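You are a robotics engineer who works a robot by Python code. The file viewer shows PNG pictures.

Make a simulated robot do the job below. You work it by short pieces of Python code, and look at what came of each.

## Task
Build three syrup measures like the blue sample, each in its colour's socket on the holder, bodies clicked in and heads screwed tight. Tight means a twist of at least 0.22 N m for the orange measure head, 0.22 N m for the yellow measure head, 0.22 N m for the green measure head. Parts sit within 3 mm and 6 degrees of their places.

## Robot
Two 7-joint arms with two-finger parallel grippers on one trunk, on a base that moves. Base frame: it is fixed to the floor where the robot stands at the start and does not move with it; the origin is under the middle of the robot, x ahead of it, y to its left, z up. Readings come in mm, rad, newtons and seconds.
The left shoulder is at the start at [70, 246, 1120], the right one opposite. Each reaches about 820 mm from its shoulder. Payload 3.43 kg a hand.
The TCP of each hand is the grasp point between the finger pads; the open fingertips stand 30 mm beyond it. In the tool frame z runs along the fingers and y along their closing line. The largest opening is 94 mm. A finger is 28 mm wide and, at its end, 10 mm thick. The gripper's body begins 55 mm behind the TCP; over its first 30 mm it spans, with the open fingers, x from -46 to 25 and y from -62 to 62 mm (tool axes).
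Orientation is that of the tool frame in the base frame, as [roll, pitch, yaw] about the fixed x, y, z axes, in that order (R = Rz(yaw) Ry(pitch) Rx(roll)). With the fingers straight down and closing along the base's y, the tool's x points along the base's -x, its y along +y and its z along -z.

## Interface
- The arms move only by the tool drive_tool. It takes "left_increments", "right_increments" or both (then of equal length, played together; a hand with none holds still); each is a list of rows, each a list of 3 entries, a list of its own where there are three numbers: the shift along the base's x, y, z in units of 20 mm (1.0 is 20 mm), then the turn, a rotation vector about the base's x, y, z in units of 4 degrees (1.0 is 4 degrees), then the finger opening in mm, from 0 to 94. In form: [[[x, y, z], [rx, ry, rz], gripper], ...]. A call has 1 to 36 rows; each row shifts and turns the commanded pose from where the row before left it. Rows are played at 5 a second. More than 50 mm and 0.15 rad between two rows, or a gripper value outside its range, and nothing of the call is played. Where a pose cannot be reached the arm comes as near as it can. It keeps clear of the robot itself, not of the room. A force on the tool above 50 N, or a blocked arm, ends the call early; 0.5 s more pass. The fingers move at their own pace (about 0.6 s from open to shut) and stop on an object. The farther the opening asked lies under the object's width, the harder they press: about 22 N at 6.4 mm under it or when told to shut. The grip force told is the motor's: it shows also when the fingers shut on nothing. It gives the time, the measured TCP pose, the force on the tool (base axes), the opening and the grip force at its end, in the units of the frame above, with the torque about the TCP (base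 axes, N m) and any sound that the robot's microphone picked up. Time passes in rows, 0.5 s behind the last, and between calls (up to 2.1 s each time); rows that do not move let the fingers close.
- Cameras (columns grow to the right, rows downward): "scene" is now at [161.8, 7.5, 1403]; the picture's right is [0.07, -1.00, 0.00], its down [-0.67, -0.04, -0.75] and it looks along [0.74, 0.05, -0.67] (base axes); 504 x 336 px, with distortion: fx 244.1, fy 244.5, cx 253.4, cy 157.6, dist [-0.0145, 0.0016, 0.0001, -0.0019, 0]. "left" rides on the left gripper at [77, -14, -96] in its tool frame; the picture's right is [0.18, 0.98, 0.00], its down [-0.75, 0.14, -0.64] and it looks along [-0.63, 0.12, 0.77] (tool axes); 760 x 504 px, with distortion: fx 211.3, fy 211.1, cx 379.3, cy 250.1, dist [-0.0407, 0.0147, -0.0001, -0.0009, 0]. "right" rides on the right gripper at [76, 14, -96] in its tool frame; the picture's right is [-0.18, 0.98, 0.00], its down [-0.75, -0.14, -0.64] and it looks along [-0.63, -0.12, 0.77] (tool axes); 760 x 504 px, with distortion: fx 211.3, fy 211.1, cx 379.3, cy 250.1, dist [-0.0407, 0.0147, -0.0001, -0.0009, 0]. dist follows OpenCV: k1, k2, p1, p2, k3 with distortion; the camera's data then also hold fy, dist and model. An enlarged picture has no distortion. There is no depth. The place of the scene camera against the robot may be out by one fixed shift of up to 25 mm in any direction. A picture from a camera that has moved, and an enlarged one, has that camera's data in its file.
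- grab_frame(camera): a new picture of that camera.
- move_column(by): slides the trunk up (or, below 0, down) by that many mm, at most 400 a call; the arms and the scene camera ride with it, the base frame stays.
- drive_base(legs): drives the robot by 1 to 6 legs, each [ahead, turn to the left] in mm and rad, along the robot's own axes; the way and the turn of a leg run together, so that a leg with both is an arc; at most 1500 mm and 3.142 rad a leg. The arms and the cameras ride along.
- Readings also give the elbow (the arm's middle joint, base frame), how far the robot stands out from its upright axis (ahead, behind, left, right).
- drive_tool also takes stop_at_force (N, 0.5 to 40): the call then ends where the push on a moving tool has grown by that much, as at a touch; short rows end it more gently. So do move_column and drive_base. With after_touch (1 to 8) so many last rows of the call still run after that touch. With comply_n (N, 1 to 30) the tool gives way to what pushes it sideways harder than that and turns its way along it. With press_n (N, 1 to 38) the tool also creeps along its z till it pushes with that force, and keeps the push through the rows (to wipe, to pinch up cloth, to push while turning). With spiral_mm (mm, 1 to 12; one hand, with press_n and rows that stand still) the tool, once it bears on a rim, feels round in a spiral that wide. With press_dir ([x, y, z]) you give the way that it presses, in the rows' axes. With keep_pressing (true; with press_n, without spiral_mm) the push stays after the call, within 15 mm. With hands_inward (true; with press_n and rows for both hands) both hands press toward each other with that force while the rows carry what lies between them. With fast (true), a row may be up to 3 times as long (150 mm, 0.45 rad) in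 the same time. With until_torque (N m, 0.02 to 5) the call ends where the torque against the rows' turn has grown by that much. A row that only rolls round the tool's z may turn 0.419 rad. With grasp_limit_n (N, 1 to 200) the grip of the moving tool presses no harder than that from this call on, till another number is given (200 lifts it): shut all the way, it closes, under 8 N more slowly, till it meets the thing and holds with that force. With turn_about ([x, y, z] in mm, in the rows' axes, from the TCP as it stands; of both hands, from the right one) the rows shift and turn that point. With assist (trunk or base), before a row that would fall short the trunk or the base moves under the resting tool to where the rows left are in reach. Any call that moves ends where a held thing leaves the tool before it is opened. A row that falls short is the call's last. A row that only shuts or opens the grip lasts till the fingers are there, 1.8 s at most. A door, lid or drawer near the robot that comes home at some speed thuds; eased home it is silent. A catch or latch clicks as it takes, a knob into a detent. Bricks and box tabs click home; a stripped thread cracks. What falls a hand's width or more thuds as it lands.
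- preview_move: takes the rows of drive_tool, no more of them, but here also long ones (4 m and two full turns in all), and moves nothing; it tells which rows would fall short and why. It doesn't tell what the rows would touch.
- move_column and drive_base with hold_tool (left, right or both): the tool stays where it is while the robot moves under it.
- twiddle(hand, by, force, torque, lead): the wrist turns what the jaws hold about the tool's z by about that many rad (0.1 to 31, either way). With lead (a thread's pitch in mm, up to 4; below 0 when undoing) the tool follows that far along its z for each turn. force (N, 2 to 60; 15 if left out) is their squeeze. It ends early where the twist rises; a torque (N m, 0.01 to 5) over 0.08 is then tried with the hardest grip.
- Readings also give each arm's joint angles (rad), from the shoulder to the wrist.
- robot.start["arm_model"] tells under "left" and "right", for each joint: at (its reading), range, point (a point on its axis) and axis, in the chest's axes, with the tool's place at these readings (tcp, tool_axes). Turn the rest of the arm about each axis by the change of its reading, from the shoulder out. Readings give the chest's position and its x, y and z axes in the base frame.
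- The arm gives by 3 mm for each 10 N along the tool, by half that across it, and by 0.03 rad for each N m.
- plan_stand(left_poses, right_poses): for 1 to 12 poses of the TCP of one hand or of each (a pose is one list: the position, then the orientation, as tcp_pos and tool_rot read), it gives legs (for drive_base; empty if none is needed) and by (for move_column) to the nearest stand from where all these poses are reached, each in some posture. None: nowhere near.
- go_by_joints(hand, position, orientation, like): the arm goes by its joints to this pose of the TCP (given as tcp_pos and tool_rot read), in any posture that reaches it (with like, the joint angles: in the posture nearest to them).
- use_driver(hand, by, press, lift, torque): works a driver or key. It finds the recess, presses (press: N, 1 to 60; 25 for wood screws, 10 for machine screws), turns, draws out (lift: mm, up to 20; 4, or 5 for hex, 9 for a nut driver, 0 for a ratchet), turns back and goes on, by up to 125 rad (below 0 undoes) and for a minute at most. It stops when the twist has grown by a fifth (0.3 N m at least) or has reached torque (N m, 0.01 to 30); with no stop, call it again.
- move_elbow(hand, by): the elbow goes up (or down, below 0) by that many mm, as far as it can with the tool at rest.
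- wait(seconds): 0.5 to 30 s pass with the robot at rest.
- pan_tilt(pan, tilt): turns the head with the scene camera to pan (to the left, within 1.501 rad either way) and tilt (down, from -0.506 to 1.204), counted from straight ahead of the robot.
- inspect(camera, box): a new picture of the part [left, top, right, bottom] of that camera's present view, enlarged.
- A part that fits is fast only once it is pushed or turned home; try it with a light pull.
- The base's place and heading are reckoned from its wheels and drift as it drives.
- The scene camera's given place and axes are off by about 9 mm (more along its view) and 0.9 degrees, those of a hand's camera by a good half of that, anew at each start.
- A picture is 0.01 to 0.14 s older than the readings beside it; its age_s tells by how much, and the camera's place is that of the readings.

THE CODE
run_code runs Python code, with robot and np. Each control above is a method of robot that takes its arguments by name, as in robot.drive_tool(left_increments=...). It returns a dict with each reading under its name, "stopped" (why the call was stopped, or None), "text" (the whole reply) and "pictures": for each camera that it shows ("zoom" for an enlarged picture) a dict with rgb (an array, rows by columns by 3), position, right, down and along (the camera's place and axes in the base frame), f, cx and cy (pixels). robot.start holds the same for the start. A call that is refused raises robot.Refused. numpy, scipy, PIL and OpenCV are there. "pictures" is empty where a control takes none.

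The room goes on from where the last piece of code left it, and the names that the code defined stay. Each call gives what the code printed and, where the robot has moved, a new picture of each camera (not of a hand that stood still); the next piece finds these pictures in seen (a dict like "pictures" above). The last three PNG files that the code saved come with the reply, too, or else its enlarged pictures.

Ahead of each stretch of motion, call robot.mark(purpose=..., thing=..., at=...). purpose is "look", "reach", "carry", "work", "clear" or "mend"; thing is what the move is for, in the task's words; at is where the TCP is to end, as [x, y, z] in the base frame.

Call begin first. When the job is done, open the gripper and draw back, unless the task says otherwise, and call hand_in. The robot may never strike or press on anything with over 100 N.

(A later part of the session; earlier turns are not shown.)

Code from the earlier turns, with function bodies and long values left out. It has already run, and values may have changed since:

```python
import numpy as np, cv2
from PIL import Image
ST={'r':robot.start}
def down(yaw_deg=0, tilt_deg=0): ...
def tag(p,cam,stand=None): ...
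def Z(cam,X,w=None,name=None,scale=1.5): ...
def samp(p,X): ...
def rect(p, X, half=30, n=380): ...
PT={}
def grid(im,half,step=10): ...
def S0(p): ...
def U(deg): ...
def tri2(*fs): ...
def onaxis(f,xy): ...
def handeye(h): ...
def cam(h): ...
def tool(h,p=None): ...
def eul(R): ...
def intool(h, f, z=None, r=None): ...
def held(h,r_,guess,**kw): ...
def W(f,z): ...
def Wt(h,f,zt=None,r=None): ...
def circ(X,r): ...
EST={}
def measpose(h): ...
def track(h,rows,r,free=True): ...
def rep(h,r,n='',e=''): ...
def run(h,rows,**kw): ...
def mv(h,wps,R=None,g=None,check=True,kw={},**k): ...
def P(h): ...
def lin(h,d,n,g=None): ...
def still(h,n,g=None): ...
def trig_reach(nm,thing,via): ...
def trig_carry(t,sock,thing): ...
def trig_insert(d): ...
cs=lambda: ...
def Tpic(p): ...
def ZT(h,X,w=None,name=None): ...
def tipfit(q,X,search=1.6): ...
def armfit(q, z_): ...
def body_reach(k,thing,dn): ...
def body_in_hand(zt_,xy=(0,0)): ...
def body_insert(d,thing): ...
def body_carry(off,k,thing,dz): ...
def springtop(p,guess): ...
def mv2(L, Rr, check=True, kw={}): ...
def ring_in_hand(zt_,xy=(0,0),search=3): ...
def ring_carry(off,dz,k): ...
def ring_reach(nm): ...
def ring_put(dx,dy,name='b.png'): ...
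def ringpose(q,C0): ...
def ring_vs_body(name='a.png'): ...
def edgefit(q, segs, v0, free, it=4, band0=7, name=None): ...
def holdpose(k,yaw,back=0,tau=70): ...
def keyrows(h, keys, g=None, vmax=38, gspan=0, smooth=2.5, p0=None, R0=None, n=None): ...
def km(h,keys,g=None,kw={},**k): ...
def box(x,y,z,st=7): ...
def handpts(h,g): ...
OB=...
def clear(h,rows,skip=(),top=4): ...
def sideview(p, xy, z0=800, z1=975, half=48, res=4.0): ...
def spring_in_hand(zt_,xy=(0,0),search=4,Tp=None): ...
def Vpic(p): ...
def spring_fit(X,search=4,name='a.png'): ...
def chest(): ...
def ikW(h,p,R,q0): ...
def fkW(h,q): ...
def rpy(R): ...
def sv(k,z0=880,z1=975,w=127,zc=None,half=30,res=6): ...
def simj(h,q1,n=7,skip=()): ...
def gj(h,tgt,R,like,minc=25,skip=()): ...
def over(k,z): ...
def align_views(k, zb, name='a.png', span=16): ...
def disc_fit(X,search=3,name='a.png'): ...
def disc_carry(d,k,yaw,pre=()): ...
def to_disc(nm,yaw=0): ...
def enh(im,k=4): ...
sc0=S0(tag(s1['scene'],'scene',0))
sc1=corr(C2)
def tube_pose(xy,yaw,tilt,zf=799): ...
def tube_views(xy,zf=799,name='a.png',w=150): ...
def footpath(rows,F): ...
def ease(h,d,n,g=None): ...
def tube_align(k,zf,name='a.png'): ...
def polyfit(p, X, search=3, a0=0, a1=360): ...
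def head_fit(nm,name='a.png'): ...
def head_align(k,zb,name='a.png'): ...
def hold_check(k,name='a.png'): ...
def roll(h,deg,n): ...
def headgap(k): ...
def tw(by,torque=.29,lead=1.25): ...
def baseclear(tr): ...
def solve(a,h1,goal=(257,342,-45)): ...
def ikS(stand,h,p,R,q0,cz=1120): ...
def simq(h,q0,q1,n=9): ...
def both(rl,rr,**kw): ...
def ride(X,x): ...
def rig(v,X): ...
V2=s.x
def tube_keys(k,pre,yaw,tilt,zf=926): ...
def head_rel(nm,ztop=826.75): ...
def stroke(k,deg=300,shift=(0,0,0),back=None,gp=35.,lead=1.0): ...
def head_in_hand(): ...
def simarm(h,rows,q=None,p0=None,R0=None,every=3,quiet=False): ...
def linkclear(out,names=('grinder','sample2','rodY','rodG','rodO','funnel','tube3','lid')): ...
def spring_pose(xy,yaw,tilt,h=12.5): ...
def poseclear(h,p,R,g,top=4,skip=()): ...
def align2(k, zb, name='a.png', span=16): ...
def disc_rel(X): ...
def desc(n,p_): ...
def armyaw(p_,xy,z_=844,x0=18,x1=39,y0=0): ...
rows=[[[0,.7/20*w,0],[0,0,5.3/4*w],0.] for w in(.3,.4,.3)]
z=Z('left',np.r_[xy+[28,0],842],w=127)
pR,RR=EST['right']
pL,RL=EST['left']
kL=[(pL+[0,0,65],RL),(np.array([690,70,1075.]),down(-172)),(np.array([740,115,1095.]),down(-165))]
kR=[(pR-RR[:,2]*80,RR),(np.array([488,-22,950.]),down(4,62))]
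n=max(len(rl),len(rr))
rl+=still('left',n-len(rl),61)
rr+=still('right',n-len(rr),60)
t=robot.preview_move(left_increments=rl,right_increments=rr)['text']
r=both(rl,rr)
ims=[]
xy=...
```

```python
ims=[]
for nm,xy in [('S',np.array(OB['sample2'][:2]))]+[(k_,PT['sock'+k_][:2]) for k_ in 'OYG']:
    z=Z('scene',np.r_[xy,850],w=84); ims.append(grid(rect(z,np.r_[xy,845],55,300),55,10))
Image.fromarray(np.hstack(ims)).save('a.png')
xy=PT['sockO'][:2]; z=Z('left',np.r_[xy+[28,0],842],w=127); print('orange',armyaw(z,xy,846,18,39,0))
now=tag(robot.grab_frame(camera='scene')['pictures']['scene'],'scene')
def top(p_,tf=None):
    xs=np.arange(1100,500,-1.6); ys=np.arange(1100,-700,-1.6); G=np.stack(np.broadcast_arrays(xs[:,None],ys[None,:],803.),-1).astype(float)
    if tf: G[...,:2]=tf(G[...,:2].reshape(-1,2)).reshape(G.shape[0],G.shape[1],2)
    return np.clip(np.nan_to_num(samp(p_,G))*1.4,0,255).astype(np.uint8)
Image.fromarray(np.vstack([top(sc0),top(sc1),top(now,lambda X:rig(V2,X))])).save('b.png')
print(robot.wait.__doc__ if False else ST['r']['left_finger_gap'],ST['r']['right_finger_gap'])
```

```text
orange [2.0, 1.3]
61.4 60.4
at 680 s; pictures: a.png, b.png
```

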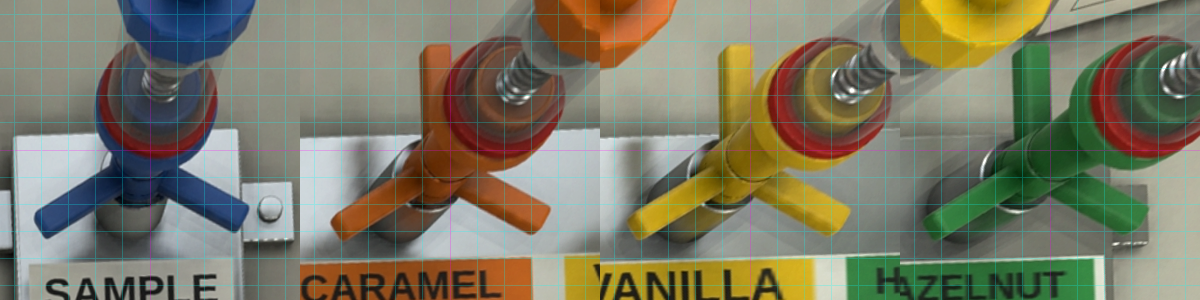

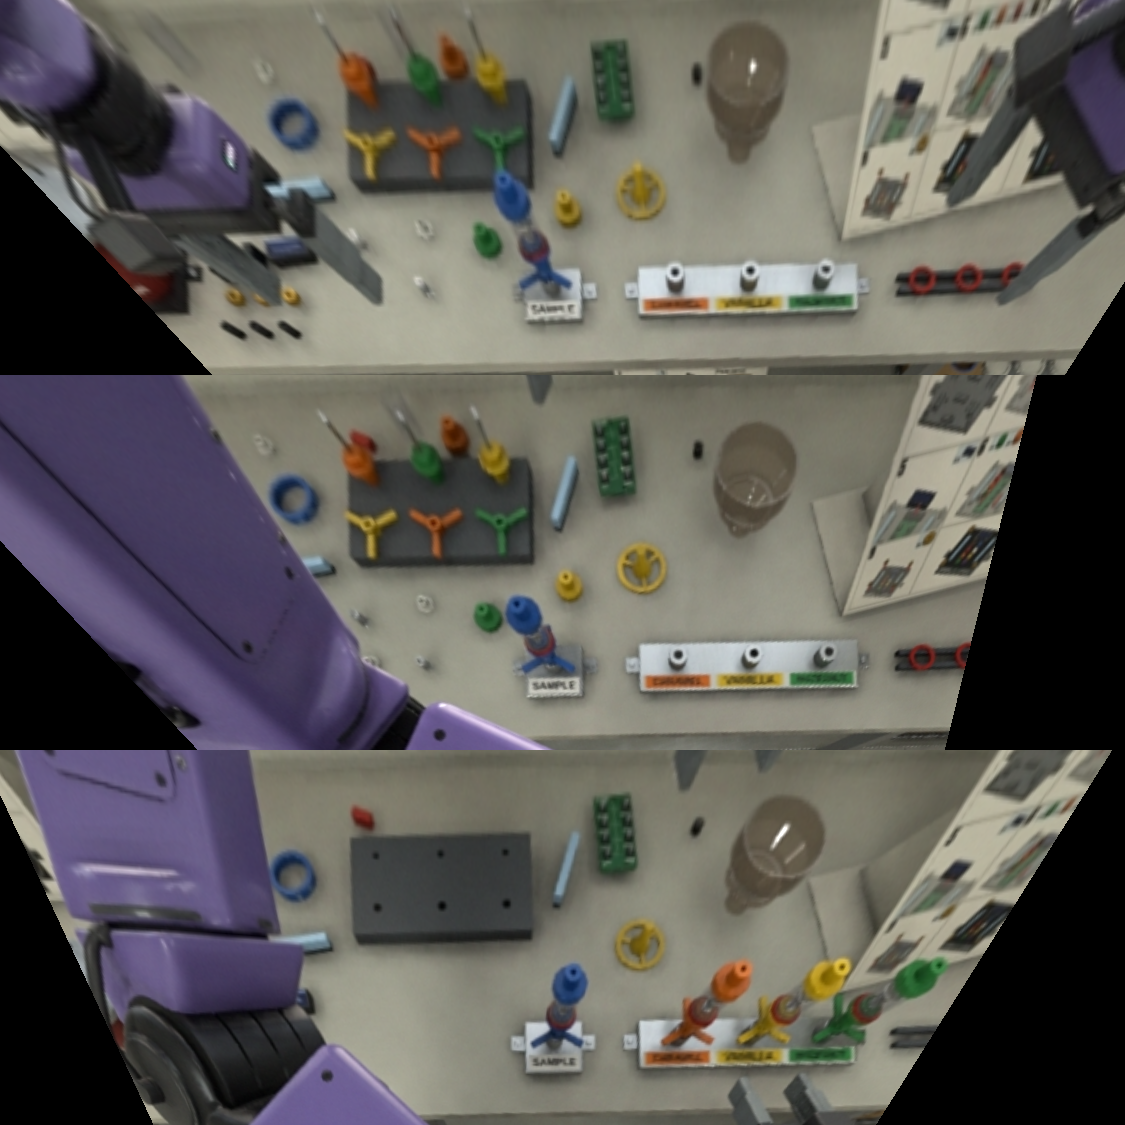

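Request:
hand_in()

```text
Handed in.
```

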